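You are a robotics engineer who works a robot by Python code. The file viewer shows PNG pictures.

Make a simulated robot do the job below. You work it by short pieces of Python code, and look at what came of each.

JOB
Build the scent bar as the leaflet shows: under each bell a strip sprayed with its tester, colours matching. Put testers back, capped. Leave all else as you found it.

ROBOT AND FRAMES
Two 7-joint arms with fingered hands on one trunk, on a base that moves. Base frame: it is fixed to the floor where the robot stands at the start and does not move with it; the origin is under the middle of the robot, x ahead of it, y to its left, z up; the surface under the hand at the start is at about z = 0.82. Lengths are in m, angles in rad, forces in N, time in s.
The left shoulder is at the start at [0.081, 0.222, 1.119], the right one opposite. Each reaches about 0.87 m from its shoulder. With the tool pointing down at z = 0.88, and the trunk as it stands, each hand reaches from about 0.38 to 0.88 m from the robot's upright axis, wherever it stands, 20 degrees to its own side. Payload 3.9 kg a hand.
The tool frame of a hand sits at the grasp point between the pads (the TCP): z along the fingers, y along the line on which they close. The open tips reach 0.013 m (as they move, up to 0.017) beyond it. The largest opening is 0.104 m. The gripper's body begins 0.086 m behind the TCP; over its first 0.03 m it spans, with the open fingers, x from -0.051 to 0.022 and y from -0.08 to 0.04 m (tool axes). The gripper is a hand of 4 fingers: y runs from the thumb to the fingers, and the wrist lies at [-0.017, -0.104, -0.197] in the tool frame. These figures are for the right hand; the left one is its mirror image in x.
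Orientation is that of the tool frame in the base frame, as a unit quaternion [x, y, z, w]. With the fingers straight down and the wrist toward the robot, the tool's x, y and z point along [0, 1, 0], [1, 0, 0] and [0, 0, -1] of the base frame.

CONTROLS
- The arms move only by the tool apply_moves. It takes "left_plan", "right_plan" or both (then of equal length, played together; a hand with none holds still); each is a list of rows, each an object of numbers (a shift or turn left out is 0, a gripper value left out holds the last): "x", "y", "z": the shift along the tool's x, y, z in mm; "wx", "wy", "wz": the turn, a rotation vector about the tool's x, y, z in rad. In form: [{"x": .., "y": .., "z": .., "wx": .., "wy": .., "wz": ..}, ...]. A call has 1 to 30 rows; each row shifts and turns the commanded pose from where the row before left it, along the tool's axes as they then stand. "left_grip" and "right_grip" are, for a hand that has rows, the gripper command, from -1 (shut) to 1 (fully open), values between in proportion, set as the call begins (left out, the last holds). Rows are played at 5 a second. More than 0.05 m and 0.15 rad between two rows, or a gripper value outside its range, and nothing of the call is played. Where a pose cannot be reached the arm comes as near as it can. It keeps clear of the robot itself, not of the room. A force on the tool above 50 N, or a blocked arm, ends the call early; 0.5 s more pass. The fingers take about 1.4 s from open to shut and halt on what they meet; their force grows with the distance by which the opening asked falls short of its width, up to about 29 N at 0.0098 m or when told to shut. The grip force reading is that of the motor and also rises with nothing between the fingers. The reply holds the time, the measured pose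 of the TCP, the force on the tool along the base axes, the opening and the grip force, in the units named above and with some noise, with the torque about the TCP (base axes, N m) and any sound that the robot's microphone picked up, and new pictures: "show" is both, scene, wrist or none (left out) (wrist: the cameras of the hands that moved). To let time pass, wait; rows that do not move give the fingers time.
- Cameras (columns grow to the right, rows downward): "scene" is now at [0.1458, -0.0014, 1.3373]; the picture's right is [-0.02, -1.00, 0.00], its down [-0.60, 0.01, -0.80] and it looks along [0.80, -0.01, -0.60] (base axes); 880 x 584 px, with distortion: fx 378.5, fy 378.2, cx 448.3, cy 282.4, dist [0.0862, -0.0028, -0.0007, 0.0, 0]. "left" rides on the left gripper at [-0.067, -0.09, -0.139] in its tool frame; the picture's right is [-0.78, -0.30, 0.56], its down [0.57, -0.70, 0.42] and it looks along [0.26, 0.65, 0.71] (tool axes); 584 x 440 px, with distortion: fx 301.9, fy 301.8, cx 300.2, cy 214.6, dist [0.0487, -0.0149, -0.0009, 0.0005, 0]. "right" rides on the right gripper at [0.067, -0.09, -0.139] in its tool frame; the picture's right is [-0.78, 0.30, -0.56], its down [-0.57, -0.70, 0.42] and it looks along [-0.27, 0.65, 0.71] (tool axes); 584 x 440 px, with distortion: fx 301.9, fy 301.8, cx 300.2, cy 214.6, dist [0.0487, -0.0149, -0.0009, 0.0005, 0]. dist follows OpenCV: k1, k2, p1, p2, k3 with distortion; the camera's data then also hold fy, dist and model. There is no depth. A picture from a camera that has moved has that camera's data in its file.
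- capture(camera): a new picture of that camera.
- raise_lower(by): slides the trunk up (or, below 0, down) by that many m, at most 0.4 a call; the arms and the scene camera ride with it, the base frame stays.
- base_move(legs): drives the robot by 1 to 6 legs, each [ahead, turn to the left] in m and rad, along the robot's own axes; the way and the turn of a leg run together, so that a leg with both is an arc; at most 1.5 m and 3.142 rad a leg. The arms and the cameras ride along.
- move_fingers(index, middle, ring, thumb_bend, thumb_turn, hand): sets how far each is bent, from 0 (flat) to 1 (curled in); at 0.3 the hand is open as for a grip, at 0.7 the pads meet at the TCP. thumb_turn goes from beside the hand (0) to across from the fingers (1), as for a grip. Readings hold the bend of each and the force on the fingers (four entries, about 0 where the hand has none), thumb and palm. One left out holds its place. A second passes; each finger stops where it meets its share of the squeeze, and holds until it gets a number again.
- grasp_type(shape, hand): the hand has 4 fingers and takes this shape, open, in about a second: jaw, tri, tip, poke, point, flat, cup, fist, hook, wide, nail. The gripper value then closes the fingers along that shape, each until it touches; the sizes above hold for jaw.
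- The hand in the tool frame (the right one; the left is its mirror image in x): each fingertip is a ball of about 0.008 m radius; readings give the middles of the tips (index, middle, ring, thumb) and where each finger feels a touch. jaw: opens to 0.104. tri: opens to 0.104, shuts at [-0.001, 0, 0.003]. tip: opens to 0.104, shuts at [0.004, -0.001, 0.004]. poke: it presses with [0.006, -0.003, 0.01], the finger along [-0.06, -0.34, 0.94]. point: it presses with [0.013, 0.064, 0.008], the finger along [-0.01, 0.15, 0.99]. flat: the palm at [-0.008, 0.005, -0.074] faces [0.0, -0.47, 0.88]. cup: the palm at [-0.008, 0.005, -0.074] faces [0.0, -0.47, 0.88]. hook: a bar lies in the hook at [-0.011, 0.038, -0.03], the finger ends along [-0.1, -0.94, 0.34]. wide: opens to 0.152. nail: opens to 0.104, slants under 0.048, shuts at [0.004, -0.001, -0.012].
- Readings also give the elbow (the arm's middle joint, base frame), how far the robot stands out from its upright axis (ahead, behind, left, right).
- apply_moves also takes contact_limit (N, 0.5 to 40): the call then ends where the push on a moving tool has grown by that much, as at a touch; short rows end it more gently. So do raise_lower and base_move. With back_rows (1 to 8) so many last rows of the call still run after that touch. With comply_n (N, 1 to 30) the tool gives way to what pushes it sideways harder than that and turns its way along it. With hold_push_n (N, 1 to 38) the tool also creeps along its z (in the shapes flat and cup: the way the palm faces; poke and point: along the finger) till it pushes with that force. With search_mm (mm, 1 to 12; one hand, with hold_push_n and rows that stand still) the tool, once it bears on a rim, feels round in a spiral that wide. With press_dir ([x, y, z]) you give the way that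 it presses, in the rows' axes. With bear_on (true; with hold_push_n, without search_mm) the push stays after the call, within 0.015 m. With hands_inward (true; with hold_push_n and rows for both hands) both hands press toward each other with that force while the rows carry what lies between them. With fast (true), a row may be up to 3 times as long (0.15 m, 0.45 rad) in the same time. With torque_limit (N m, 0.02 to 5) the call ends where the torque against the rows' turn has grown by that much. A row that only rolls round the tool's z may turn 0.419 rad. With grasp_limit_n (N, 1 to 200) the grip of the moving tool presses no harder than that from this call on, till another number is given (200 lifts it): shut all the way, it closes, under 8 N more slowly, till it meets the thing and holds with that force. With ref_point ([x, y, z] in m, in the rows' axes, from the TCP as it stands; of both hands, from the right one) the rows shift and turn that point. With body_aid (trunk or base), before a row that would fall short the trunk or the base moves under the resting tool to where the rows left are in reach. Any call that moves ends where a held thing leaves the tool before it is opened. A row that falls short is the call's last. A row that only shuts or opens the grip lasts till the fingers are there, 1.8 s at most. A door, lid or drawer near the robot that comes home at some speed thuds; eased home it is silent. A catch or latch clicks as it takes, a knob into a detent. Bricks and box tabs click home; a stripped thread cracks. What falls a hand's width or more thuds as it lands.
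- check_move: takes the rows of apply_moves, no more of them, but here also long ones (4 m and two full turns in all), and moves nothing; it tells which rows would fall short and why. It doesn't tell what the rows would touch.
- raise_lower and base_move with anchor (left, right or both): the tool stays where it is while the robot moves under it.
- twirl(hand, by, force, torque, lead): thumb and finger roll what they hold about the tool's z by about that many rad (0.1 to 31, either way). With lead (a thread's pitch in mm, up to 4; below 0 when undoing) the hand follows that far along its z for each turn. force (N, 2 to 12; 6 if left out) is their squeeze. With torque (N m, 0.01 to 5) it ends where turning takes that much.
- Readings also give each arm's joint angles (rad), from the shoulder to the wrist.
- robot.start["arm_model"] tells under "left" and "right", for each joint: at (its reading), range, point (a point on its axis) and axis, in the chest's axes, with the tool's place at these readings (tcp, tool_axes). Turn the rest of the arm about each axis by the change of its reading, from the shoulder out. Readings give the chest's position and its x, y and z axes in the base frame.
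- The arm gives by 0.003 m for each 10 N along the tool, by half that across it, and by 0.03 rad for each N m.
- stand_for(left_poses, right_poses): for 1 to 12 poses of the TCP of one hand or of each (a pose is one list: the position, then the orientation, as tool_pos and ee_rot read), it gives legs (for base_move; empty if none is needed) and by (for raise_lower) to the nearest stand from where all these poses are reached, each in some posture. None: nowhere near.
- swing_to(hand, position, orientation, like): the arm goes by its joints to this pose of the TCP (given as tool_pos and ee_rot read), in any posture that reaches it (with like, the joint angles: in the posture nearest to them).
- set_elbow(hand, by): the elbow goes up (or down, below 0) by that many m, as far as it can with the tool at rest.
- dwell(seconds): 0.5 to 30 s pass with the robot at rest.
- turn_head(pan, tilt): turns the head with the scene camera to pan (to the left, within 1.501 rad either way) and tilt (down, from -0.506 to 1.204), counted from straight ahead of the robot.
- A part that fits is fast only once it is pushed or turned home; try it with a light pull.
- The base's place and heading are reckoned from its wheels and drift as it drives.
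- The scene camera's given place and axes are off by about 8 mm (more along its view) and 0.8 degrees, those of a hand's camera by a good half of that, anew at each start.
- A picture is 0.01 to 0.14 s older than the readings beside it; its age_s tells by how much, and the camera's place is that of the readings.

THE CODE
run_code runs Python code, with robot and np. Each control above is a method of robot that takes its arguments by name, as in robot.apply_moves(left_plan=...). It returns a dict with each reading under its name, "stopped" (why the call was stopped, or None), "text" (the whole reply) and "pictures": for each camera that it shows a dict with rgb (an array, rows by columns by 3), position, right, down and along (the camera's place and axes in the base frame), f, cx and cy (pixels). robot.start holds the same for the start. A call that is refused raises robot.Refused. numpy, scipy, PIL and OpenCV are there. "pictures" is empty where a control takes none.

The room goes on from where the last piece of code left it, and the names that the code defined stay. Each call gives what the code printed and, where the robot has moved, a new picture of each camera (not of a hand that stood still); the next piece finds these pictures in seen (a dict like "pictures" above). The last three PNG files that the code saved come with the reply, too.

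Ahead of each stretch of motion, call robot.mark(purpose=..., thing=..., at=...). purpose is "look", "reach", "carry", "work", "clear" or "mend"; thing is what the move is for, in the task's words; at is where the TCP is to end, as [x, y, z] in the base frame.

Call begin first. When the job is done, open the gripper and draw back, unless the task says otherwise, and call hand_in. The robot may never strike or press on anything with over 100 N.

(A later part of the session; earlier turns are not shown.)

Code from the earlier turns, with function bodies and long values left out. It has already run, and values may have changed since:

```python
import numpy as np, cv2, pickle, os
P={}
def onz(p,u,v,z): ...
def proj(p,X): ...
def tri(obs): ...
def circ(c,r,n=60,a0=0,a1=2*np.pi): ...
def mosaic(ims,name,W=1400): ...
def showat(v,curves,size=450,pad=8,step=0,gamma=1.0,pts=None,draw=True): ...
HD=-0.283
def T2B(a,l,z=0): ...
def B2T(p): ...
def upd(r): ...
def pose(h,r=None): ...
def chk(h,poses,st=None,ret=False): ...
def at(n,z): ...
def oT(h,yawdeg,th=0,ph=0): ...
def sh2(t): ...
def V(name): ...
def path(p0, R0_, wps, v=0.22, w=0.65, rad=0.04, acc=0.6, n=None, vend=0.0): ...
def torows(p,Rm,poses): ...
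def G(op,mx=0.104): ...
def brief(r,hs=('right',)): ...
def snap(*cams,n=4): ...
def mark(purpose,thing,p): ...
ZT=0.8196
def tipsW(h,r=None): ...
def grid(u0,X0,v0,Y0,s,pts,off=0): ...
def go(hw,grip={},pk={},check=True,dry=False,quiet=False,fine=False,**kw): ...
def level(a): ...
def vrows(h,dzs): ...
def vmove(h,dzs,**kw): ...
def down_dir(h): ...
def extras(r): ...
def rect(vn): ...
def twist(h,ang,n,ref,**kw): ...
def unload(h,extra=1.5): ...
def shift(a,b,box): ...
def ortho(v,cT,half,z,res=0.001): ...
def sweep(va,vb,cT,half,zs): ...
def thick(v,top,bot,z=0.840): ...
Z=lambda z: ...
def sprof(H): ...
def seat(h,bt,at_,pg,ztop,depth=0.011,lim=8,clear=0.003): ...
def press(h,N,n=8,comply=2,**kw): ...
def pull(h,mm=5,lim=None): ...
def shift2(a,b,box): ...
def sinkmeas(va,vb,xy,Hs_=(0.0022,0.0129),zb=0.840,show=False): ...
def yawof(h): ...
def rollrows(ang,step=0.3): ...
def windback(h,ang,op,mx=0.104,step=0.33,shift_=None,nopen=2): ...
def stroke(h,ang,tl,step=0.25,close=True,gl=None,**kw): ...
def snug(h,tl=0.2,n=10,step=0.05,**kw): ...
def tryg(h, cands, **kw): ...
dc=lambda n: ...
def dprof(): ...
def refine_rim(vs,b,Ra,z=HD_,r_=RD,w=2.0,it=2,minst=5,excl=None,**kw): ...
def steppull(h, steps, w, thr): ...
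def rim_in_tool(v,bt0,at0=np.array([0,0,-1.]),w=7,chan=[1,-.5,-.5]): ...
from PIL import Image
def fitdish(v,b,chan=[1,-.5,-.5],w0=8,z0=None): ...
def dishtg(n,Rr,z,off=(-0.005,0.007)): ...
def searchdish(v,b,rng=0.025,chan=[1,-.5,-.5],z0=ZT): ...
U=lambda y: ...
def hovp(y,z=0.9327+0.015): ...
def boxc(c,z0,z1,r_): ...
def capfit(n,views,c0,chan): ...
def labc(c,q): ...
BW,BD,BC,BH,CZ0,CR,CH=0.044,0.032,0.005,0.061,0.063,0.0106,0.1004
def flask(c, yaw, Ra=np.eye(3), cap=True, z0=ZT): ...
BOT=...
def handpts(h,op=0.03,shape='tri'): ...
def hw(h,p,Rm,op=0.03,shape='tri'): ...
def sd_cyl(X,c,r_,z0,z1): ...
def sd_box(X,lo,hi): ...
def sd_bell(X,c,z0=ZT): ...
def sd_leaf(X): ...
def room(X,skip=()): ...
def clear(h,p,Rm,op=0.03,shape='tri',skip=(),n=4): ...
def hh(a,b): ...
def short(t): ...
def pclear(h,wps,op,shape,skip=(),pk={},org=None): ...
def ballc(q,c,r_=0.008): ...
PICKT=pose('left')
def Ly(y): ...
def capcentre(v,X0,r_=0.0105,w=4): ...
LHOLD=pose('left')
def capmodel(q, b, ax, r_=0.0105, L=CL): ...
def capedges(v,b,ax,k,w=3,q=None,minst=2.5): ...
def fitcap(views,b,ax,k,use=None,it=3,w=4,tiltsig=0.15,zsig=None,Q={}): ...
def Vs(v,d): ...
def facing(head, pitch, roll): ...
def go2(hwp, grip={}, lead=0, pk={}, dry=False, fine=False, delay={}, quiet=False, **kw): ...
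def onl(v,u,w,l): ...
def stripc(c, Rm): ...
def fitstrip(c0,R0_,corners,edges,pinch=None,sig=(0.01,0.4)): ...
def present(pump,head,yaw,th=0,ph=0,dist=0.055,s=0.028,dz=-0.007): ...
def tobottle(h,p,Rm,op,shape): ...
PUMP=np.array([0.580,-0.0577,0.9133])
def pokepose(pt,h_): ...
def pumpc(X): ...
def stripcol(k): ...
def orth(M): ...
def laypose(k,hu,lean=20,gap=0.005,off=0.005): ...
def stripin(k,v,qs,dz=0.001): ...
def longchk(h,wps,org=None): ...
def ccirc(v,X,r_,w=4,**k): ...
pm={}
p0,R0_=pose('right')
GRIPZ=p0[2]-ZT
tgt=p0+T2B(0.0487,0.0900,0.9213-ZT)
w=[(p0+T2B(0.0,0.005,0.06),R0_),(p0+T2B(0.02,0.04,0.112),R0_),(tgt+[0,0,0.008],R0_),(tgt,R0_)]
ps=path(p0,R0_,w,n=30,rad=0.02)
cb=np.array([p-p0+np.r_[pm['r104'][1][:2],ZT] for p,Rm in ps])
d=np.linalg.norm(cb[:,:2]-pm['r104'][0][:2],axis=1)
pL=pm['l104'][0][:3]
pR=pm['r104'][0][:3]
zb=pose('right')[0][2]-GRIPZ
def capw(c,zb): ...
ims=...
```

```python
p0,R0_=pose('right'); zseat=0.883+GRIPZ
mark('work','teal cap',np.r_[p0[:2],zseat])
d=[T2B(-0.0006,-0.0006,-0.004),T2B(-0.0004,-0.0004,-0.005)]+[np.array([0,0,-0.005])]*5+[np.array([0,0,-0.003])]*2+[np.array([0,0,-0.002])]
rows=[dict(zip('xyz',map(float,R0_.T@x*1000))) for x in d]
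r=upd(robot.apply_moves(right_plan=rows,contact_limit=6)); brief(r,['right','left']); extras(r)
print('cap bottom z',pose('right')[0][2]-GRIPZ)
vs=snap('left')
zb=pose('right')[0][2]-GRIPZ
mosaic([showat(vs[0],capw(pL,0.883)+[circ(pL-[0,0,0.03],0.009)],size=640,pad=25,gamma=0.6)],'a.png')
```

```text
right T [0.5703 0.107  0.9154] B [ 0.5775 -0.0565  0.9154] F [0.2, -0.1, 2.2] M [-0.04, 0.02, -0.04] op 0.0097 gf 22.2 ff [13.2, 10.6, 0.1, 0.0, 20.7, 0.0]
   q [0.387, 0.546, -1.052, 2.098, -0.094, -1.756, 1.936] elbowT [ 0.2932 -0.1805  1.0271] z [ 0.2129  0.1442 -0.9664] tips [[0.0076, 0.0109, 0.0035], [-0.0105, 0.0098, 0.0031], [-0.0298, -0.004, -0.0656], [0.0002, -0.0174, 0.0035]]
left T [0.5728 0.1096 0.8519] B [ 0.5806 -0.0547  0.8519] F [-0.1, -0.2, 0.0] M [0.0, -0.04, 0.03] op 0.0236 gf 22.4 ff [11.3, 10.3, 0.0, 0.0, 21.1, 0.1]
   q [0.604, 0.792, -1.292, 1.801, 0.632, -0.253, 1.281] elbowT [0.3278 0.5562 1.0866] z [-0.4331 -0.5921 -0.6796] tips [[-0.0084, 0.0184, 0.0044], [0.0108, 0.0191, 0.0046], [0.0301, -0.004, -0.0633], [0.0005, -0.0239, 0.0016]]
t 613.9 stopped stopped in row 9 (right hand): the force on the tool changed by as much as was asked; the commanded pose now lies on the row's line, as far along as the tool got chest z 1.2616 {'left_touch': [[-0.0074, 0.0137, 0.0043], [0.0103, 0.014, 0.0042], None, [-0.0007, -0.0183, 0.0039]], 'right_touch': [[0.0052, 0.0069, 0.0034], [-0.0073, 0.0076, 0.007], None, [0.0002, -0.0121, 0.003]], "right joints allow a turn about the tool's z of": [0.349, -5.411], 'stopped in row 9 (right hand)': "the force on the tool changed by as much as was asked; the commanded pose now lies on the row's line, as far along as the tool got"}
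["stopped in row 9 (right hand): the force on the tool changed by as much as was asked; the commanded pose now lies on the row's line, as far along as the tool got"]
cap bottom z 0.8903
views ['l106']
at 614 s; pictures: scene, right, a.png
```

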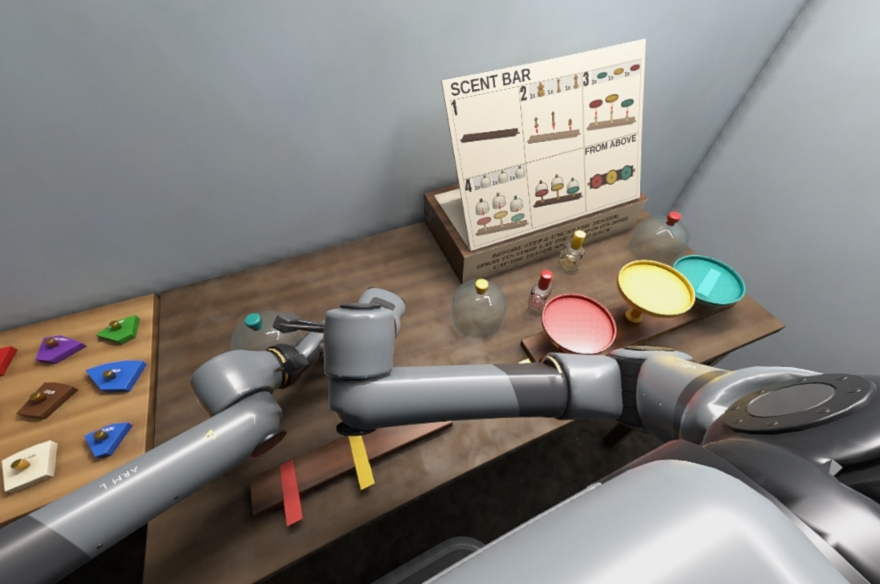

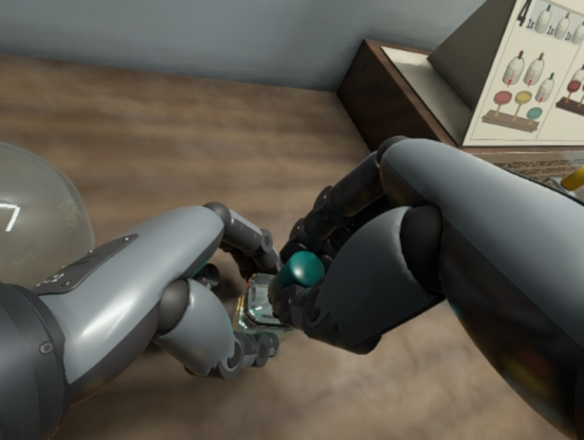

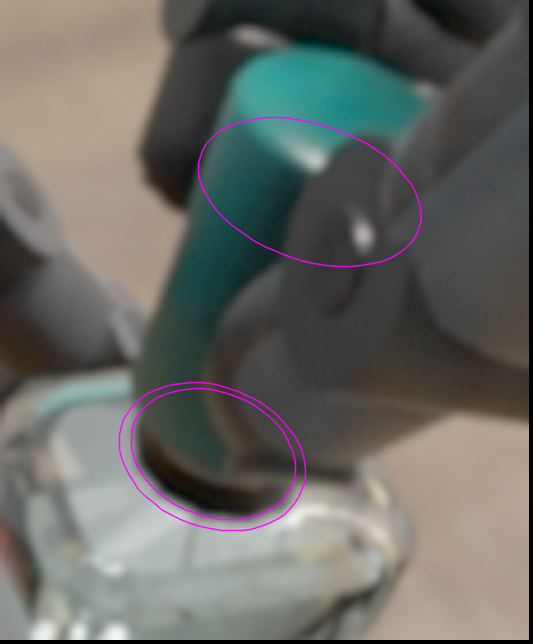

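```python
r=upd(robot.apply_moves(right_plan=[{'x':0.0}]*6,hold_push_n=14,search_mm=3,press_dir=down_dir('right'))); brief(r,['right','left']); extras(r)
print('cap bottom z',pose('right')[0][2]-GRIPZ)
vs=snap('left')
mosaic([showat(vs[0],capw(pL,0.883)+[circ(pL-[0,0,0.03],0.009)],size=640,pad=25,gamma=0.6)],'a.png')
```

```text
right T [0.5705 0.1053 0.9063] B [ 0.5772 -0.0582  0.9063] F [-0.8, 1.3, 3.1] M [-0.03, 0.03, -0.02] op 0.0095 gf 22.2 ff [14.6, 11.1, 0.0, 0.0, 21.6, 0.0]
   q [0.363, 0.546, -1.059, 2.079, -0.133, -1.723, 1.941] elbowT [ 0.2882 -0.1796  1.0236] z [ 0.2251  0.1379 -0.9645] tips [[0.0076, 0.0109, 0.0035], [-0.0118, 0.0101, 0.0045], [-0.0298, -0.004, -0.0656], [0.0, -0.0185, 0.0022]]
left T [0.5729 0.1104 0.8529] B [ 0.5809 -0.054   0.8529] F [-0.1, -0.8, 0.8] M [-0.02, 0.02, 0.01] op 0.0238 gf 22.1 ff [11.9, 9.8, 0.0, 0.0, 20.8, 0.1]
   q [0.604, 0.792, -1.292, 1.801, 0.632, -0.253, 1.281] elbowT [0.3298 0.5536 1.0876] z [-0.4331 -0.5921 -0.6796] tips [[-0.0084, 0.0184, 0.0044], [0.0108, 0.0191, 0.0046], [0.0301, -0.004, -0.0633], [0.0005, -0.0239, 0.0016]]
t 619.4 stopped stopped in row 6 (right hand): it sank and bears again, or is held from two sides; the commanded pose is now the measured one chest z 1.2615 {'left_mean force': [0.18, 0.05, 0.15], 'left_touch': [[-0.0089, 0.0135, 0.004], [0.0109, 0.0132, 0.0043], None, [0.0003, -0.0179, 0.0036]], 'right_mean force': [-0.05, -0.28, 4.79], 'right_touch': [[0.0053, 0.0076, 0.0042], [-0.0066, 0.0065, 0.0066], None, [-0.0003, -0.0118, 0.0028]], "right joints allow a turn about the tool's z of": [0.698, -5.411], 'the right tool went since the first touch': [-0.0005, -0.0014, -0.0091], 'heard': 'snap', 'stopped in row 6 (right hand)': 'it sank and bears again, or is held from two sides; the commanded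 pose is now the measured one'}
['the right tool went since the first touch: [-0.0005, -0.0014, -0.0091]', 'heard: snap', 'stopped in row 6 (right hand): it sank and bears again, or is held from two sides; the commanded pose is now the measured one']
cap bottom z 0.8812
views ['l107']
at 619 s; pictures: scene, right, a.png
```

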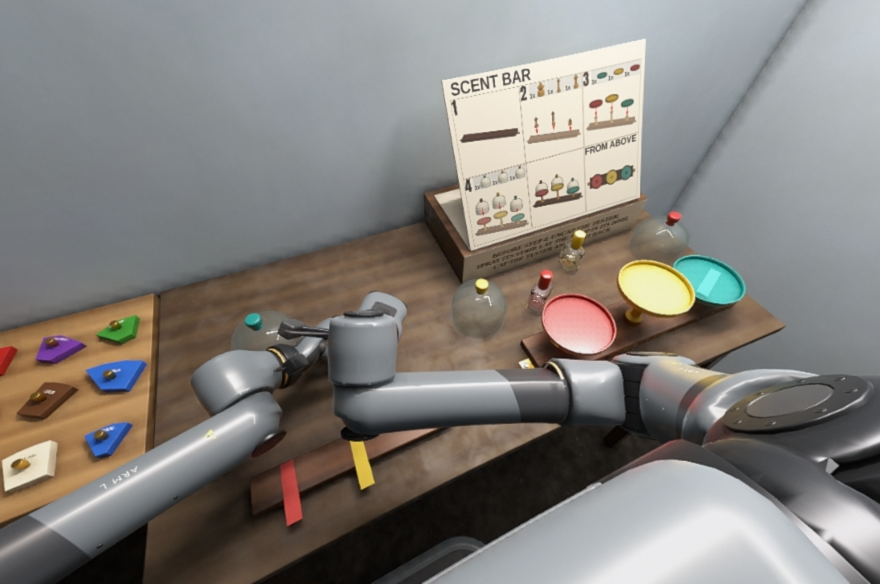

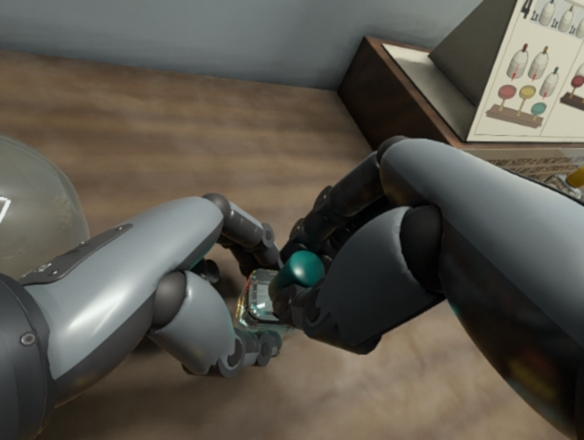

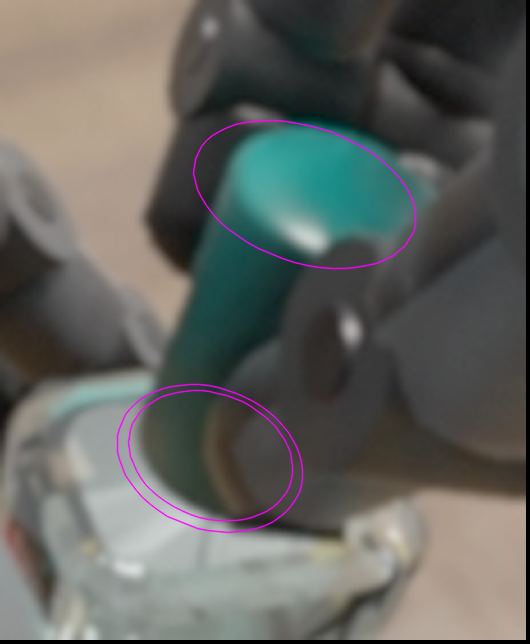

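```python
p0,R0_=pose('right')
w=[(p0+[0,0,0.04],R0_),(p0+T2B(-0.005,-0.05,0.085),R0_)]
mark('clear','teal cap',w[-1][0])
r=go2({'right':w},grip={'right':G(0.046)},lead=3,fine=True,pk=dict(v=0.15,rad=0.02,acc=0.4)); extras(r)
vs=snap('left','right','scene')
mosaic([showat(v,capw(pL if v[0]=='l' else pR,0.883),size=500,pad=25,gamma=0.6) for v in vs[:2]],'a.png')
```

```text
9 rows
right T [0.5665 0.0555 0.9897] B [ 0.5595 -0.1049  0.9897] F [-0.3, 0.5, 0.5] M [0.01, -0.01, -0.01] op 0.0458 gf 0.1 ff [0.0, 0.1, 0.0, 0.0, 0.1, 0.0]
   q [0.346, 0.646, -0.867, 2.323, -0.017, -1.864, 1.803] elbowT [ 0.2813 -0.2087  1.0377] z [ 0.2273  0.1367 -0.9642] tips [[0.0097, 0.0312, 0.004], [-0.0104, 0.0309, 0.0037], [-0.0296, -0.0068, -0.0543], [-0.0001, -0.0324, 0.004]]
t 622.8 stopped None chest z 1.2619 {'left_touch': [[-0.0093, 0.0147, 0.0036], [0.0109, 0.0133, 0.0036], None, [0.0007, -0.0181, 0.0027]], "right joints allow a turn about the tool's z of": [0.175, -1.745]}
[]
views ['l108', 'r108', 's108']
at 623 s; pictures: scene, right, a.png
```

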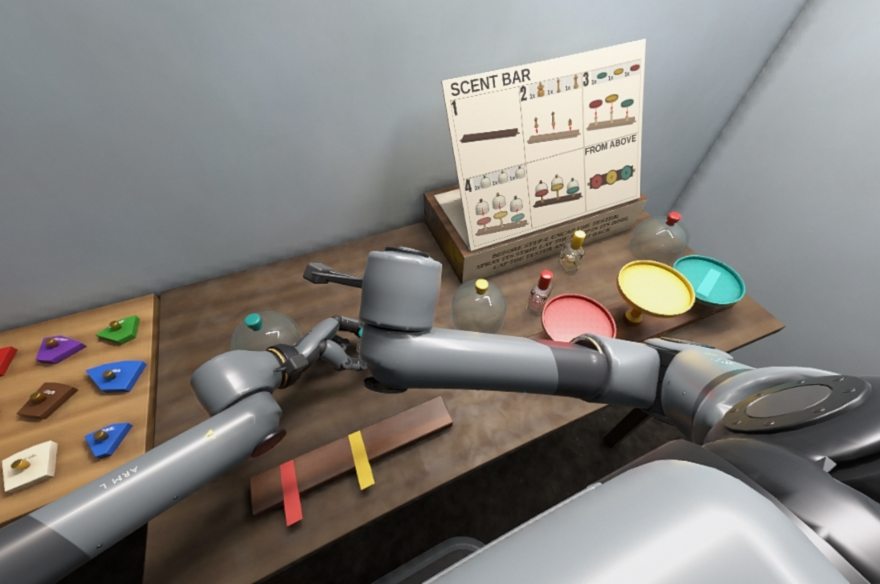

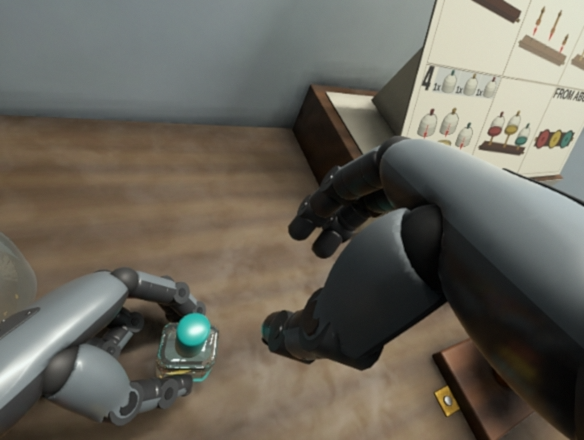

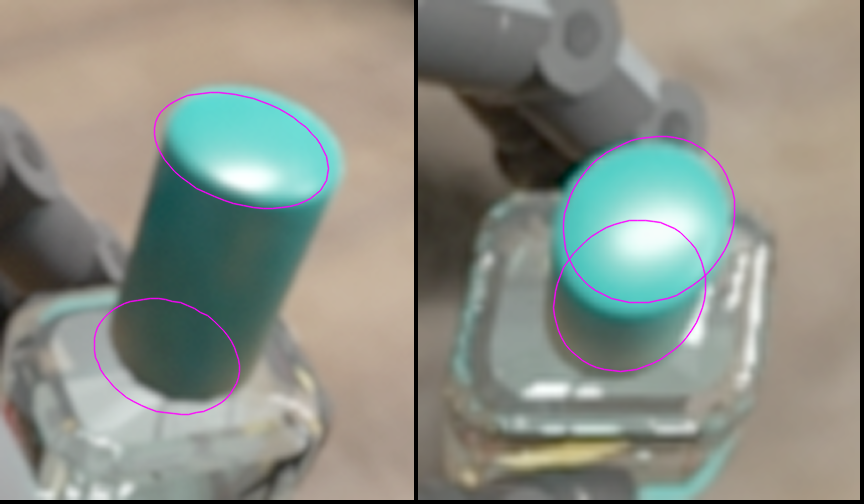

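```python
a=ccirc('l108',np.r_[pL[:2]+T2B(-0.001,-0.002)[:2],0.920],0.0102,w=3); b=ccirc('r108',np.r_[pR[:2]+T2B(-0.001,0.001)[:2],0.920],0.0102,w=3)
print(B2T(a[:3]),a[3],B2T(b[:3]),b[3])
X,e=tri([(V('l108'),*proj(V('l108'),a[:3])[0]),(V('r108'),*proj(V('r108'),b[:3])[0])]); print('cap top',B2T(X),e)
cR=np.r_[BOT['R']['c'],ZT]; print(B2T(cR))
for yaw in (-59.4,):
  for th in (-10,0,10,20):
    for ph in (-15,0,15):
        Rm=oT('right',yaw,th,ph); p=cR+[0,0,0.0434]-Rm@np.array([-0.001,0,0.0035])
        X_,r_=hw('right',p,Rm,0.035,'tri'); dc=(sd_cyl(X_,B2T(cR),0.011,0.88,0.92)-r_).min()
        Rw=oT('right',yaw+129.4,th,ph); pw=np.r_[PUMP[:2],ZT]+[0,0,0.0434]-Rw@np.array([-0.001,0,0.0035])
        print(yaw,th,ph,clear('right',p,Rm,0.062,'tri',skip=('botR',),n=3),'cap',round(dc*1000),short(chk('right',[(p+[0,0,0.1],Rm),(p,Rm),(p+[0,0,0.12],Rm),(pw+[0,0,0.1],Rw),(pw,Rw)])))
```

```text
[0.5699 0.1071 0.92  ] 0.010313505011637062 [0.5699 0.1075 0.92  ] 0.010351942260655389
cap top [0.5697 0.1075 0.9203] [array([-0.1, -0.1]), array([0.1, 0.1])]
[ 0.5619 -0.2416  0.8196]
-59.4 -10 -15 [('table', 24), ('dishR', 30), ('bellY', 42)] cap 0 ok
-59.4 -10 0 [('dishR', 23), ('table', 34), ('bellY', 36)] cap 7 ok
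-59.4 -10 15 [('dishR', 16), ('bellY', 23), ('table', 27)] cap -3 ok
-59.4 0 -15 [('dishR', 23), ('table', 26), ('bellY', 42)] cap -2 ok
-59.4 0 0 [('dishR', 19), ('table', 36), ('bellY', 39)] cap 9 ok
-59.4 0 15 [('dishR', 14), ('table', 27), ('bellY', 34)] cap -1 ok
-59.4 10 -15 [('dishR', 15), ('table', 24), ('bellY', 42)] cap 0 ok
-59.4 10 0 [('dishR', 10), ('table', 34), ('bellY', 39)] cap 8 ok
-59.4 10 15 [('dishR', 4), ('table', 27), ('board', 37)] cap -3 ok
-59.4 20 -15 [('dishR', 7), ('table', 22), ('dishY', 34)] cap 4 ok
-59.4 20 0 [('dishR', 0), ('table', 32), ('board', 39)] cap 9 ok
-59.4 20 15 [('dishR', -8), ('table', 27), ('board', 35)] cap -2 ok
at 623 s; pictures: scene
```

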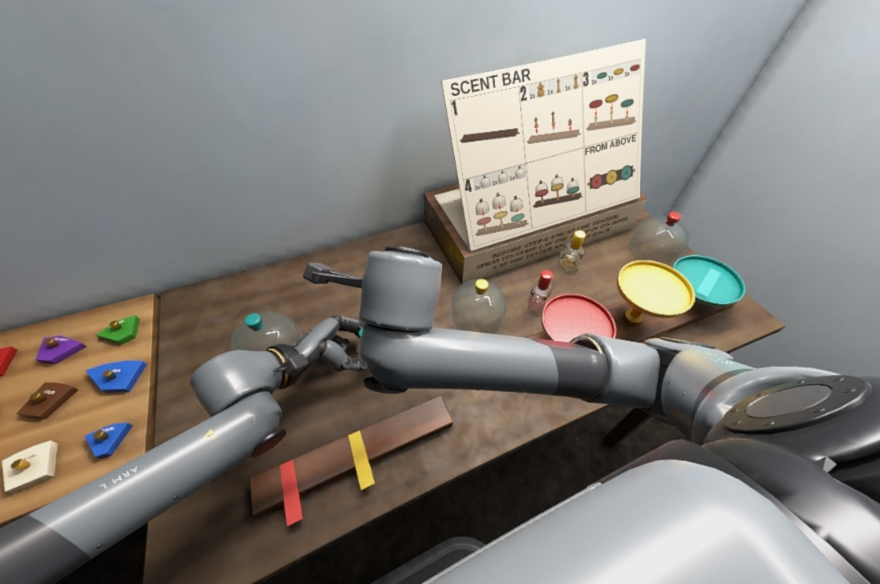

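```python
Rr=oT('right',-59.4,0,0); pr=cR+[0,0,0.0445]-Rr@np.array([-0.001,0,0.0035])
pl,Rl=pose('left')
wl=[(pl+[0,0,0.05],Rl),(T2B(0.63,0.115,0.955),oT('left',-5,47)),(T2B(0.77,0.21,0.96),oT('left',60,47)),(PICKT[0]+[0,0,0.07],PICKT[1]),(PICKT[0]+[0,0,0.006],PICKT[1])]
wr=[(T2B(0.555,-0.10,1.0),oT('right',-48,8)),(pr+[0,0,0.105],Rr)]
print(pclear('left',wl,0.025,'tri',skip=('botT',)),pclear('right',wr,0.07,'tri'))
ps=go2({'left':wl,'right':wr},dry=True,pk=dict(v=0.2))
print(min(hh(('right',*a,0.07,'tri'),('left',*b,0.025,'tri')) for a,b in zip(ps['right'],ps['left'])))
fb=np.array([B2T(p-[0,0,0.0333]) for p,_ in ps['left']]); bt=B2T(at('bellT',0)); print(np.c_[np.linalg.norm(fb[:,:2]-bt[:2],axis=1),fb[:,2]].round(3).tolist())
```

```text
[('table', 19), ('bellT', 22), ('wall', 42), ('rack', 81)] [('botR', 47), ('dishR', 52), ('bellY', 61), ('dishY', 86)]
DRY 20 every row is in reach
(51, 64, 64)
[[0.185, 0.833], [0.18, 0.868], [0.168, 0.899], [0.155, 0.917], [0.142, 0.922], [0.13, 0.923], [0.12, 0.923], [0.112, 0.924], [0.107, 0.925], [0.105, 0.925], [0.107, 0.926], [0.112, 0.926], [0.118, 0.923], [0.125, 0.916], [0.136, 0.908], [0.149, 0.901], [0.164, 0.89], [0.173, 0.857], [0.173, 0.834], [0.173, 0.825]]
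at 623 s; pictures: scene
```

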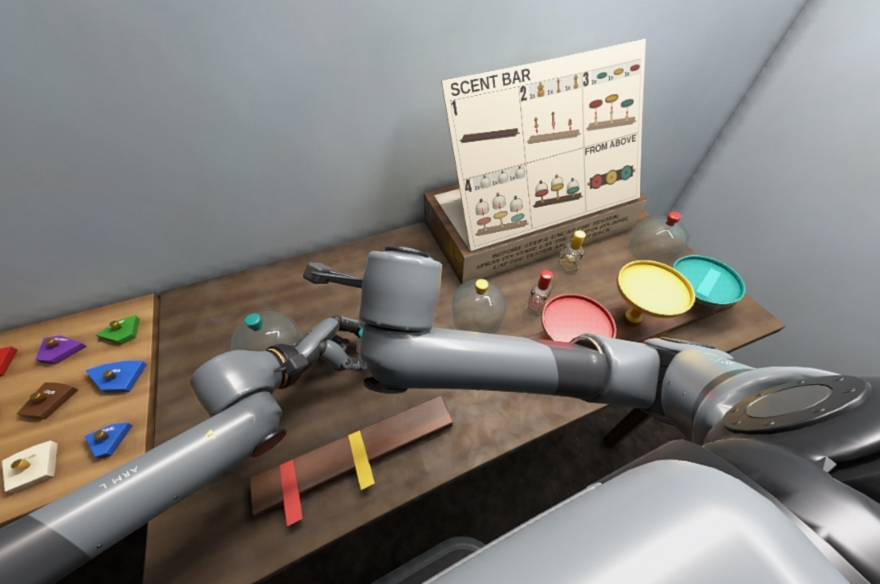

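```python
mark('carry','teal tester',PICKT[0])
r=go2({'left':wl,'right':wr},grip={'right':G(0.07)},pk=dict(v=0.2)); extras(r)
r=vmove('left',[-2,-2,-2,-1.5,-1.5],contact_limit=2.5); extras(r)
vs=snap('left','right','scene')
```

```text
20 rows
left T [0.8391 0.2953 0.8583] B [0.8882 0.0492 0.8583] F [-0.1, -0.5, -2.0] M [-0.04, -0.01, 0.01] op 0.0221 gf 22.2 ff [11.6, 8.9, 0.1, 0.0, 20.4, 0.1]
   q [0.951, -0.091, -0.86, 0.325, -0.295, -1.248, 2.979] elbowT [0.3993 0.298  1.1008] z [ 0.7212 -0.1181 -0.6826] tips [[-0.0084, 0.0184, 0.0044], [0.0108, 0.0191, 0.0046], [0.0301, -0.004, -0.0633], [-0.0004, -0.0234, 0.0035]]
right T [ 0.5632 -0.241   0.9723] B [ 0.4735 -0.3887  0.9723] F [0.4, 0.2, -0.1] M [0.0, 0.0, -0.01] op 0.0702 gf 0.1 ff [0.1, 0.1, 0.1, 0.0, 0.0, 0.0]
   q [-0.044, 1.007, -0.218, 2.215, 0.314, -1.747, 1.576] elbowT [ 0.1795 -0.3026  1.1017] z [ 0.006   0.0008 -1.    ] tips [[0.0107, 0.0419, 0.0038], [-0.0111, 0.0437, 0.0039], [-0.0296, -0.0068, -0.0543], [0.0002, -0.0435, 0.0028]]
t 627.4 stopped None chest z 1.262 {'left_touch': [[-0.009, 0.0143, 0.0042], [0.0114, 0.0135, 0.0036], None, [-0.001, -0.0182, 0.0034]], "left joints allow a turn about the tool's z of": [2.967, 0.0], "right joints allow a turn about the tool's z of": [0.349, -4.712]}
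[]
left T [0.8388 0.297  0.853 ] B [0.8884 0.051  0.853 ] F [0.4, -0.3, -0.8] M [0.04, 0.02, -0.01] op 0.0219 gf 21.9 ff [11.3, 9.6, 0.0, 0.0, 20.9, 0.0]
   q [1.016, -0.243, 0.384, 0.101, -1.511, -1.101, 2.981] elbowT [0.4075 0.2837 1.1248] z [ 0.7193 -0.1224 -0.6838] tips [[-0.0084, 0.0184, 0.0044], [0.0108, 0.0191, 0.0046], [0.0301, -0.004, -0.0633], [0.0001, -0.0229, 0.004]]
t 630.4 stopped stopped in row 5 (left hand): the force on the tool changed by as much as was asked; the commanded pose now lies on the row's line, as far along as the tool got chest z 1.2618 {'left_touch': [[-0.0081, 0.0145, 0.0039], [0.0108, 0.0139, 0.0038], None, [0.0001, -0.0186, 0.0021]], "left joints allow a turn about the tool's z of": [0.0, 0.0], 'stopped in row 5 (left hand)': "the force on the tool changed by as much as was asked; the commanded pose now lies on the row's line, as far along as the tool got"}
["stopped in row 5 (left hand): the force on the tool changed by as much as was asked; the commanded pose now lies on the row's line, as far along as the tool got"]
views ['l109', 'r109', 's109']
at 630 s; pictures: scene, right, left
```

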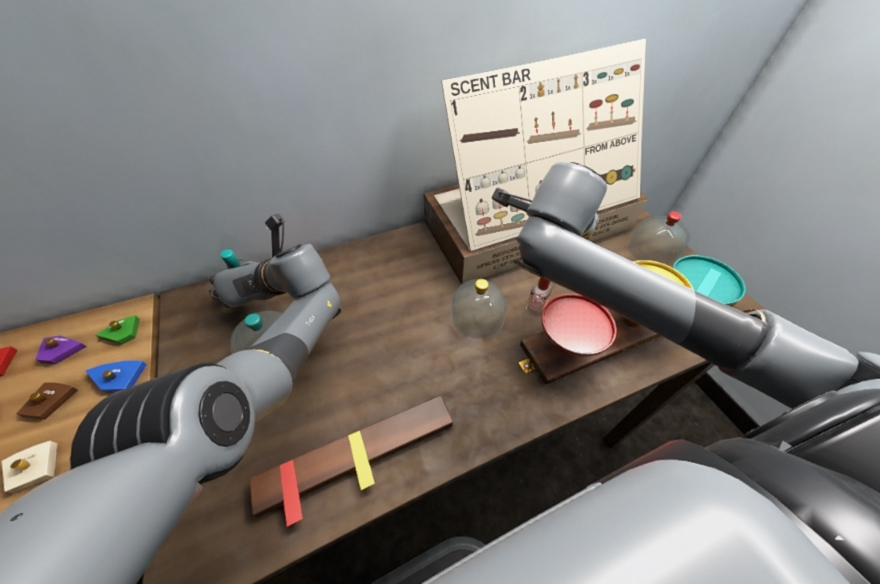

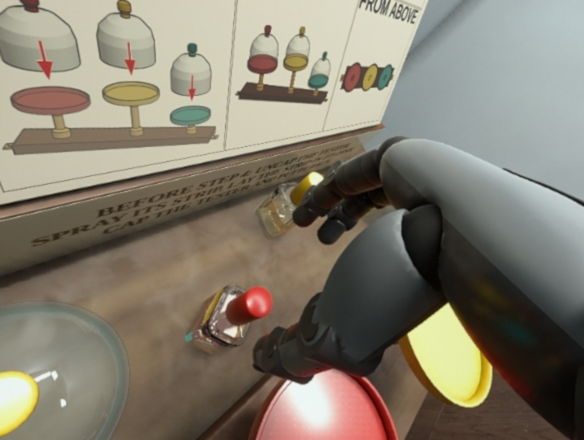

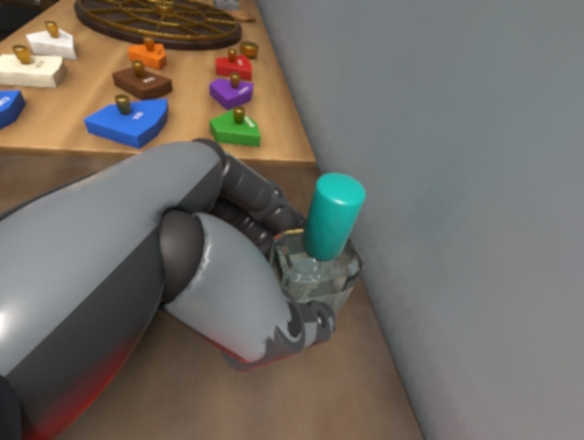

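```python
a=ccirc('r109',onz(V('r109'),257,301,0.920),0.0102,w=3); print('red cap',B2T(a[:3]),a[3],'was',B2T(cR))
ims=[showat('r109',flask(a[:2],HD+np.radians(-149.4)),size=600,pad=12,gamma=0.7),showat('r109',flask(a[:2],HD+np.radians(-149.4)),size=600,pad=12,gamma=0.7,draw=False)]
mosaic(ims,'a.png'); print(BC)
```

```text
red cap [ 0.558  -0.2409  0.92  ] 0.010176087471818534 was [ 0.5619 -0.2416  0.8196]
0.005
at 630 s; pictures: a.png
```

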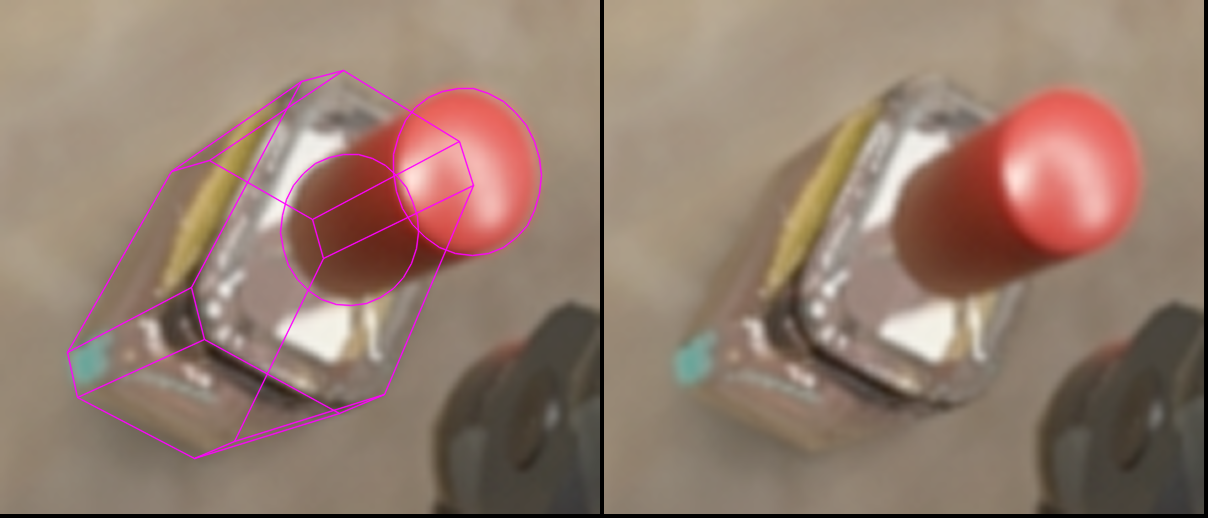

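```python
BOT['R']['c']=T2B(0.5595,-0.2412)[:2]; cR=np.r_[BOT['R']['c'],ZT]
GT=np.array([-0.001,0,0.0035]); pr=cR+[0,0,0.0445]-Rr@GT
WORK=T2B(0.573,0.106,ZT)
Rw=oT('right',70,0,0); pw=WORK+[0,0,0.0445]-Rw@GT
pl,Rl=pose('left'); RLH=LHOLD[1]
for wait in (T2B(0.60,0.19,0.97),T2B(0.60,0.22,0.98),T2B(0.58,0.24,0.97),T2B(0.57,0.22,0.95)):
    print(B2T(wait),clear('left',wait,RLH,0.06,'tri'),hh(('right',pw,Rw,0.066,'tri'),('left',wait,RLH,0.06,'tri')),hh(('right',pw+[0,0,0.08],Rw,0.066,'tri'),('left',wait,RLH,0.06,'tri')))
LWAIT=T2B(0.60,0.22,0.98)
wl=[(pl-Rl[:,2]*0.03+[0,0,0.025],Rl),(pl-Rl[:,2]*0.05+[0,0,0.085],Rl),(T2B(0.72,0.24,0.995),oT('left',50,47)),(LWAIT,RLH)]
wr=[(pr+[0,0,0.05],Rr),(pr,Rr)]
print(pclear('left',wl,0.06,'tri'),pclear('right',wr,0.066,'tri',skip=('botR',)))
ps=go2({'left':wl,'right':wr},dry=True,lead=3,fine=True)
for p,Rm in ps['left'][:11]: print(B2T(p),clear('left',p,Rm,0.06,'tri',n=3))
```

```text
[0.6  0.19 0.97] [('bellT', 44), ('table', 132), ('rack', 161), ('botT', 188)] (44, 41, 9) (26, 16, 9)
[0.6  0.22 0.98] [('bellT', 43), ('table', 142), ('rack', 169), ('botT', 185)] (74, 41, 9) (47, 14, 9)
[0.58 0.24 0.97] [('bellT', 42), ('table', 132), ('rack', 148), ('botT', 199)] (81, 3, 9) (59, 4, 9)
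[0.57 0.22 0.95] [('bellT', 36), ('table', 112), ('rack', 126), ('botT', 203)] (52, 3, 9) (40, 7, 9)
[('botT', 2), ('table', 19), ('bellT', 20), ('wall', 44)] [('dishR', 17), ('table', 37), ('bellY', 39), ('board', 39)]
DRY 24 left hand would fall short: row 4, 5, 6, 7, 8, 9, 10, 11, 12, 13, 14, 15, 16, 17, 18, 19, 20, 21, 22, 23 (row 4: the arm would meet the robot's body; short by 0.01 m and 0.0 rad; another posture of th
[0.8388 0.297  0.853 ] [('botT', 2), ('table', 15), ('bellT', 19)]
[0.8388 0.297  0.853 ] [('botT', 2), ('table', 15), ('bellT', 19)]
[0.8388 0.297  0.853 ] [('botT', 2), ('table', 15), ('bellT', 19)]
[0.8329 0.2964 0.8653] [('botT', 3), ('bellT', 22), ('table', 28)]
[0.8198 0.2949 0.8982] [('botT', 15), ('bellT', 31), ('table', 60)]
[0.809  0.2936 0.9393] [('botT', 32), ('bellT', 51), ('wall', 72)]
[0.7947 0.2877 0.9732] [('botT', 59), ('bellT', 73), ('wall', 86)]
[0.7817 0.2795 0.978 ] [('botT', 65), ('bellT', 66), ('wall', 94)]
[0.769  0.2714 0.9815] [('bellT', 59), ('botT', 71), ('wall', 102)]
[0.7562 0.2632 0.985 ] [('bellT', 55), ('botT', 79), ('wall', 111)]
[0.7435 0.255  0.9885] [('bellT', 54), ('botT', 87), ('wall', 120)]
at 630 s; pictures: scene
```

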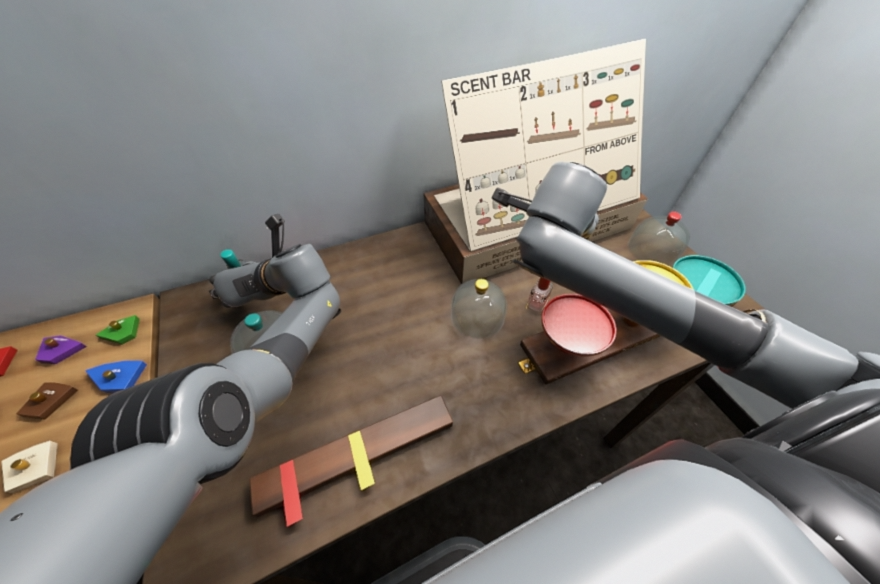

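```python
def lc(wps,h='left',n=12):
    o=pose(h); ps=path(*o,wps,n=n); t=robot.check_move(**{h+'_plan':torows(*o,ps)})['text'].split('\n')[0]; return t[:230]
for d,yaw in (((-0.01,0,0.02),97),((-0.03,0,0.08),97),((0,0,0.08),97),((-0.03,0.01,0.08),97),((-0.03,0,0.08),90),((-0.03,0,0.08),80),((-0.03,0.02,0.08),85),((-0.03,-0.01,0.08),85),((-0.05,0.0,0.08),97)):
    print(d,yaw,lc([(pl+T2B(*d),oT('left',yaw,47))]))
print(robot.start['arm_model']['left']['range'])
```

```text
(-0.01, 0, 0.02) 97 every row is in reach
(-0.03, 0, 0.08) 97 left hand would fall short: row 2 (row 2: the arm would meet the robot's body; short by 0.003 m and 0.0 rad; another posture of the arm reaches the last pose; with body_aid the robot looks for a place from which the rows are in re
(0, 0, 0.08) 97 every row is in reach
(-0.03, 0.01, 0.08) 97 left hand would fall short: row 2 (row 2: the arm would meet the robot's body; short by 0.003 m and 0.0 rad; another posture of the arm reaches the last pose; with body_aid the robot looks for a place from which the rows are in re
(-0.03, 0, 0.08) 90 left hand would fall short: row 2 (row 2: the arm would meet the robot's body; short by 0.004 m and 0.0 rad; another posture of the arm reaches the last pose; with body_aid the robot looks for a place from which the rows are in re
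(-0.03, 0, 0.08) 80 left hand would fall short: row 2 (row 2: the arm would meet the robot's body; short by 0.004 m and 0.017 rad; another posture of the arm reaches the last pose; with body_aid the robot looks for a place from which the rows are in 
(-0.03, 0.02, 0.08) 85 left hand would fall short: row 2 (row 2: the arm would meet the robot's body; short by 0.004 m and 0.017 rad; another posture of the arm reaches the last pose; with body_aid the robot looks for a place from which the rows are in 
(-0.03, -0.01, 0.08) 85 left hand would fall short: row 2 (row 2: the arm would meet the robot's body; short by 0.004 m and 0.017 rad; another posture of the arm reaches the last pose; with body_aid the robot looks for a place from which the rows are in 
(-0.05, 0.0, 0.08) 97 left hand would fall short: row 2 (row 2: the arm would meet the robot's body; short by 0.004 m and 0.0 rad; another posture of the arm reaches the last pose; with body_aid the robot looks for a place from which the rows are in re
[[-1.15192, 2.96706], [-0.40143, 2.56563], [-2.56563, 2.56563], [0.03491, 2.51327], [-2.86234, 2.86234], [-2.00713, 2.00713], [-3.00197, 3.00197]]
at 630 s; pictures: scene
```

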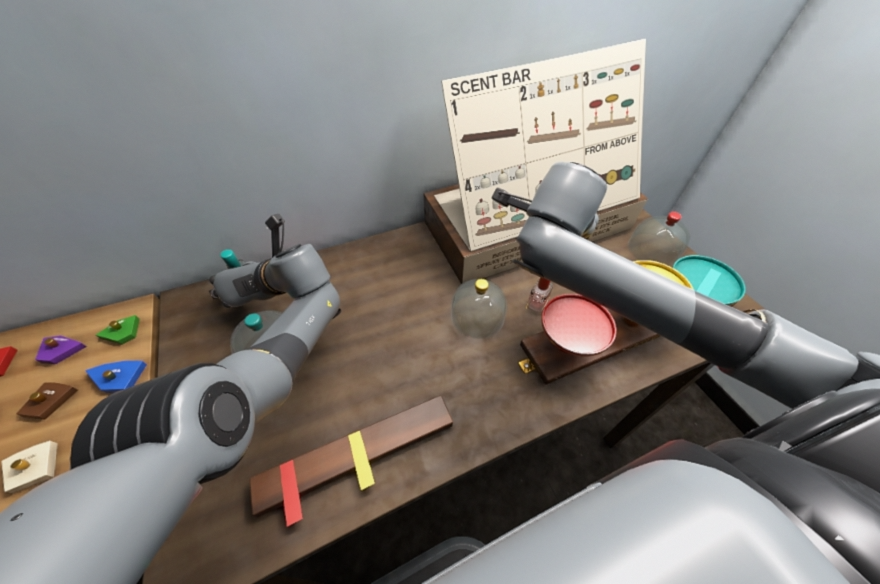

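```python
for w1,w2 in ((T2B(0,0,0.08),T2B(0.74,0.25,1.0)),(T2B(0,0,0.10),T2B(0.74,0.25,1.0)),(T2B(0,0,0.10),T2B(0.76,0.28,1.0)),(T2B(0,0,0.12),T2B(0.74,0.28,1.0))):
    wl=[(pl+w1,Rl),(w2,oT('left',55,47)),(LWAIT,RLH)]
    ps=go2({'left':wl,'right':wr},dry=True,lead=3,fine=True,pk=dict(rad=0.025))
    print(pclear('left',wl,0.06,'tri',pk=dict(rad=0.025)))
```

```text
DRY 23 left hand would fall short: row 4, 5, 6, 7, 8, 9, 10, 11, 12, 13, 14, 15, 16, 17, 18, 19, 20, 21, 22 (row 4: the arm would meet the robot's body; short by 0.009 m and 0.0 rad; another posture of the a
[('botT', 2), ('table', 19), ('bellT', 21), ('wall', 42)]
DRY 23 left hand would fall short: row 4, 5, 6 (row 4: the arm would meet the robot's body; short by 0.009 m and 0.0 rad; another posture of the arm reaches the last pose; with body_aid the robot looks for a
[('botT', 2), ('table', 20), ('bellT', 22), ('wall', 42)]
DRY 23 left hand would fall short: row 4, 5, 6, 7, 8, 9, 10, 11, 12, 13, 14, 15, 16, 17, 18, 19, 20, 21, 22 (row 4: the arm would meet the robot's body; short by 0.009 m and 0.0 rad; another posture of the a
[('botT', 2), ('table', 20), ('bellT', 22), ('wall', 42)]
DRY 24 left hand would fall short: row 4, 5, 6, 7, 8, 9, 10, 11, 12, 13, 14, 15, 16, 17, 18, 19, 20, 21, 22, 23, 24 (row 4: the arm would meet the robot's body; short by 0.009 m and 0.0 rad; another posture 
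[('botT', 2), ('table', 20), ('bellT', 22), ('wall', 42)]
at 630 s; pictures: scene
```

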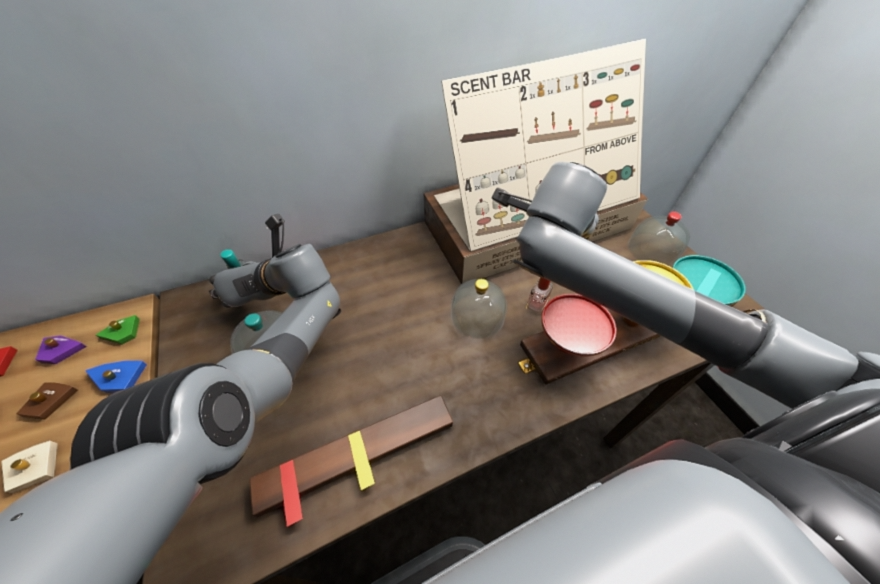

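```python
wl=[(pl+[0,0,0.095],Rl)]
for acc in (0.15,0.08,0.05,0.03):
    ps=go2({'left':wl,'right':wr},dry=True,lead=3,fine=True,pk=dict(rad=0.025,acc=acc,v=0.12))
    o=pose('left'); P1=ps['left']; P2=path(*P1[-1],[(T2B(0.74,0.25,1.0),oT('left',55,47)),(LWAIT,RLH)],n=max(30-len(P1),6))
    if len(P1)+len(P2)<=30: print('   then',robot.check_move(left_plan=torows(*o,P1+P2))['text'].split('\n')[0][:150])
```

```text
DRY 13 left hand would fall short: row 5 (row 5: the arm would meet the robot's body; short by 0.005 m and 0.0 rad; another posture of the arm reaches the last pose; with body_aid the robot looks for a place
   then left hand would fall short: row 5 (row 5: the arm would meet the robot's body; short by 0.005 m and 0.0 rad; another posture of the arm reaches the la
DRY 16 left hand would fall short: row 6 (row 6: the arm would meet the robot's body; short by 0.007 m and 0.0 rad; another posture of the arm reaches the last pose; with body_aid the robot looks for a place
   then left hand would fall short: row 6 (row 6: the arm would meet the robot's body; short by 0.007 m and 0.0 rad; another posture of the arm reaches the la
DRY 20 every row is in reach
   then every row is in reach
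DRY 25 every row is in reach
at 630 s; pictures: scene
```

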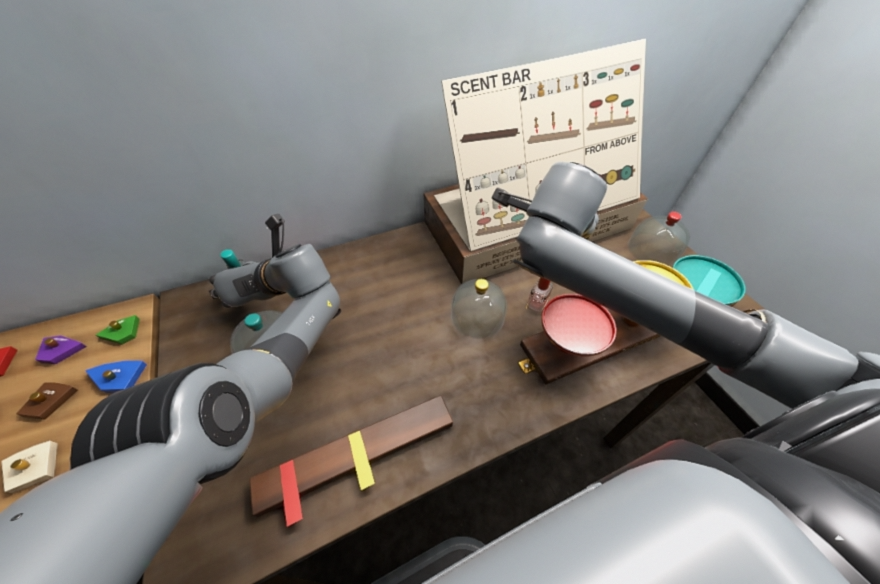

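```python
mark('reach','red tester',pr)
r=go2({'left':wl,'right':wr},grip={'left':G(0.072),'right':G(0.066)},lead=3,fine=True,pk=dict(rad=0.025,acc=0.05,v=0.12)); extras(r)
vs=snap('left','right','scene')
print([B2T(t-cR) for t in tipsW('right')])
```

```text
20 rows
left T [0.8381 0.297  0.9451] B [0.8877 0.0512 0.9451] F [0.0, 0.6, -0.1] M [-0.01, 0.03, -0.01] op 0.0723 gf 0.0 ff [0.0, 0.0, 0.1, 0.0, 0.0, 0.0]
   q [0.902, 0.133, -0.894, 0.86, -0.19, -1.55, 2.826] elbowT [0.4066 0.3644 1.0947] z [ 0.7209 -0.121  -0.6824] tips [[-0.0104, 0.043, 0.0043], [0.0104, 0.0444, 0.0038], [0.0302, -0.0073, -0.0542], [-0.0004, -0.0442, 0.003]]
right T [ 0.5606 -0.241   0.8676] B [ 0.471  -0.388   0.8676] F [0.2, 0.2, 0.3] M [0.02, 0.0, 0.02] op 0.0665 gf 0.0 ff [0.0, 0.0, 0.0, 0.1, 0.0, 0.0]
   q [-0.091, 0.932, -0.398, 2.028, 0.138, -1.524, 1.662] elbowT [ 0.1677 -0.2893  1.0802] z [ 0.006   0.0008 -1.    ] tips [[0.0109, 0.0417, 0.0045], [-0.0105, 0.0414, 0.0037], [-0.0296, -0.0068, -0.0543], [0.0, -0.042, 0.0026]]
t 637.6 stopped None chest z 1.2622 {"left joints allow a turn about the tool's z of": [2.618, -0.524], "right joints allow a turn about the tool's z of": [0.698, -1.396]}
[]
views ['l110', 'r110', 's110']
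[array([ 0.0318, -0.0301,  0.0436]), array([ 0.0132, -0.0408,  0.0443]), array([-0.0281, -0.0092,  0.1021]), array([-0.0203,  0.0363,  0.0454])]
at 638 s; pictures: scene, right, left
```

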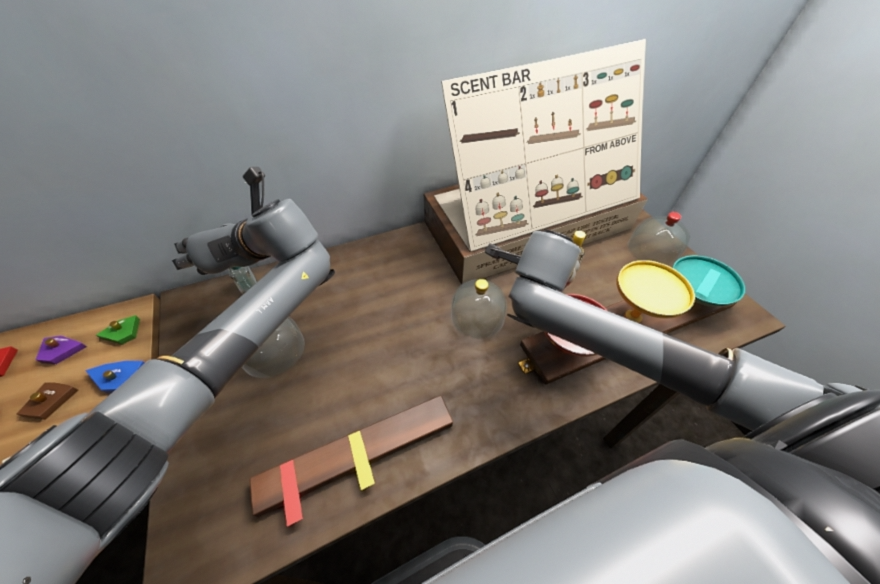

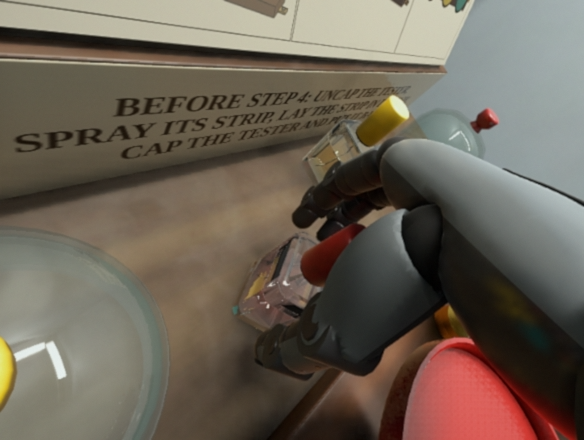

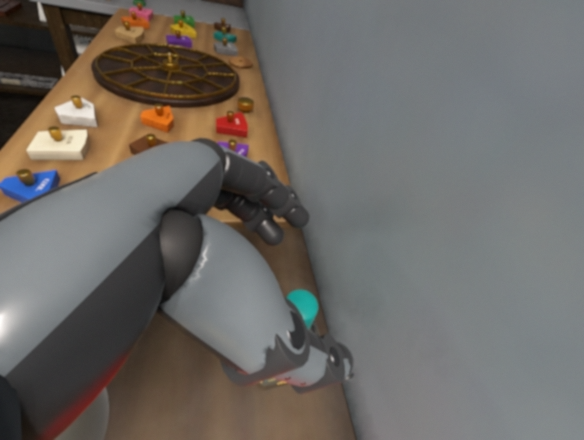

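```python
ims=[showat('r110',flask(cR[:2],HD+np.radians(-149.4)),size=640,pad=12,gamma=0.7),showat('r110',flask(cR[:2],HD+np.radians(-149.4)),size=640,pad=12,gamma=0.7,draw=False)]
mosaic(ims,'a.png')
```

```text
at 638 s; pictures: a.png
```

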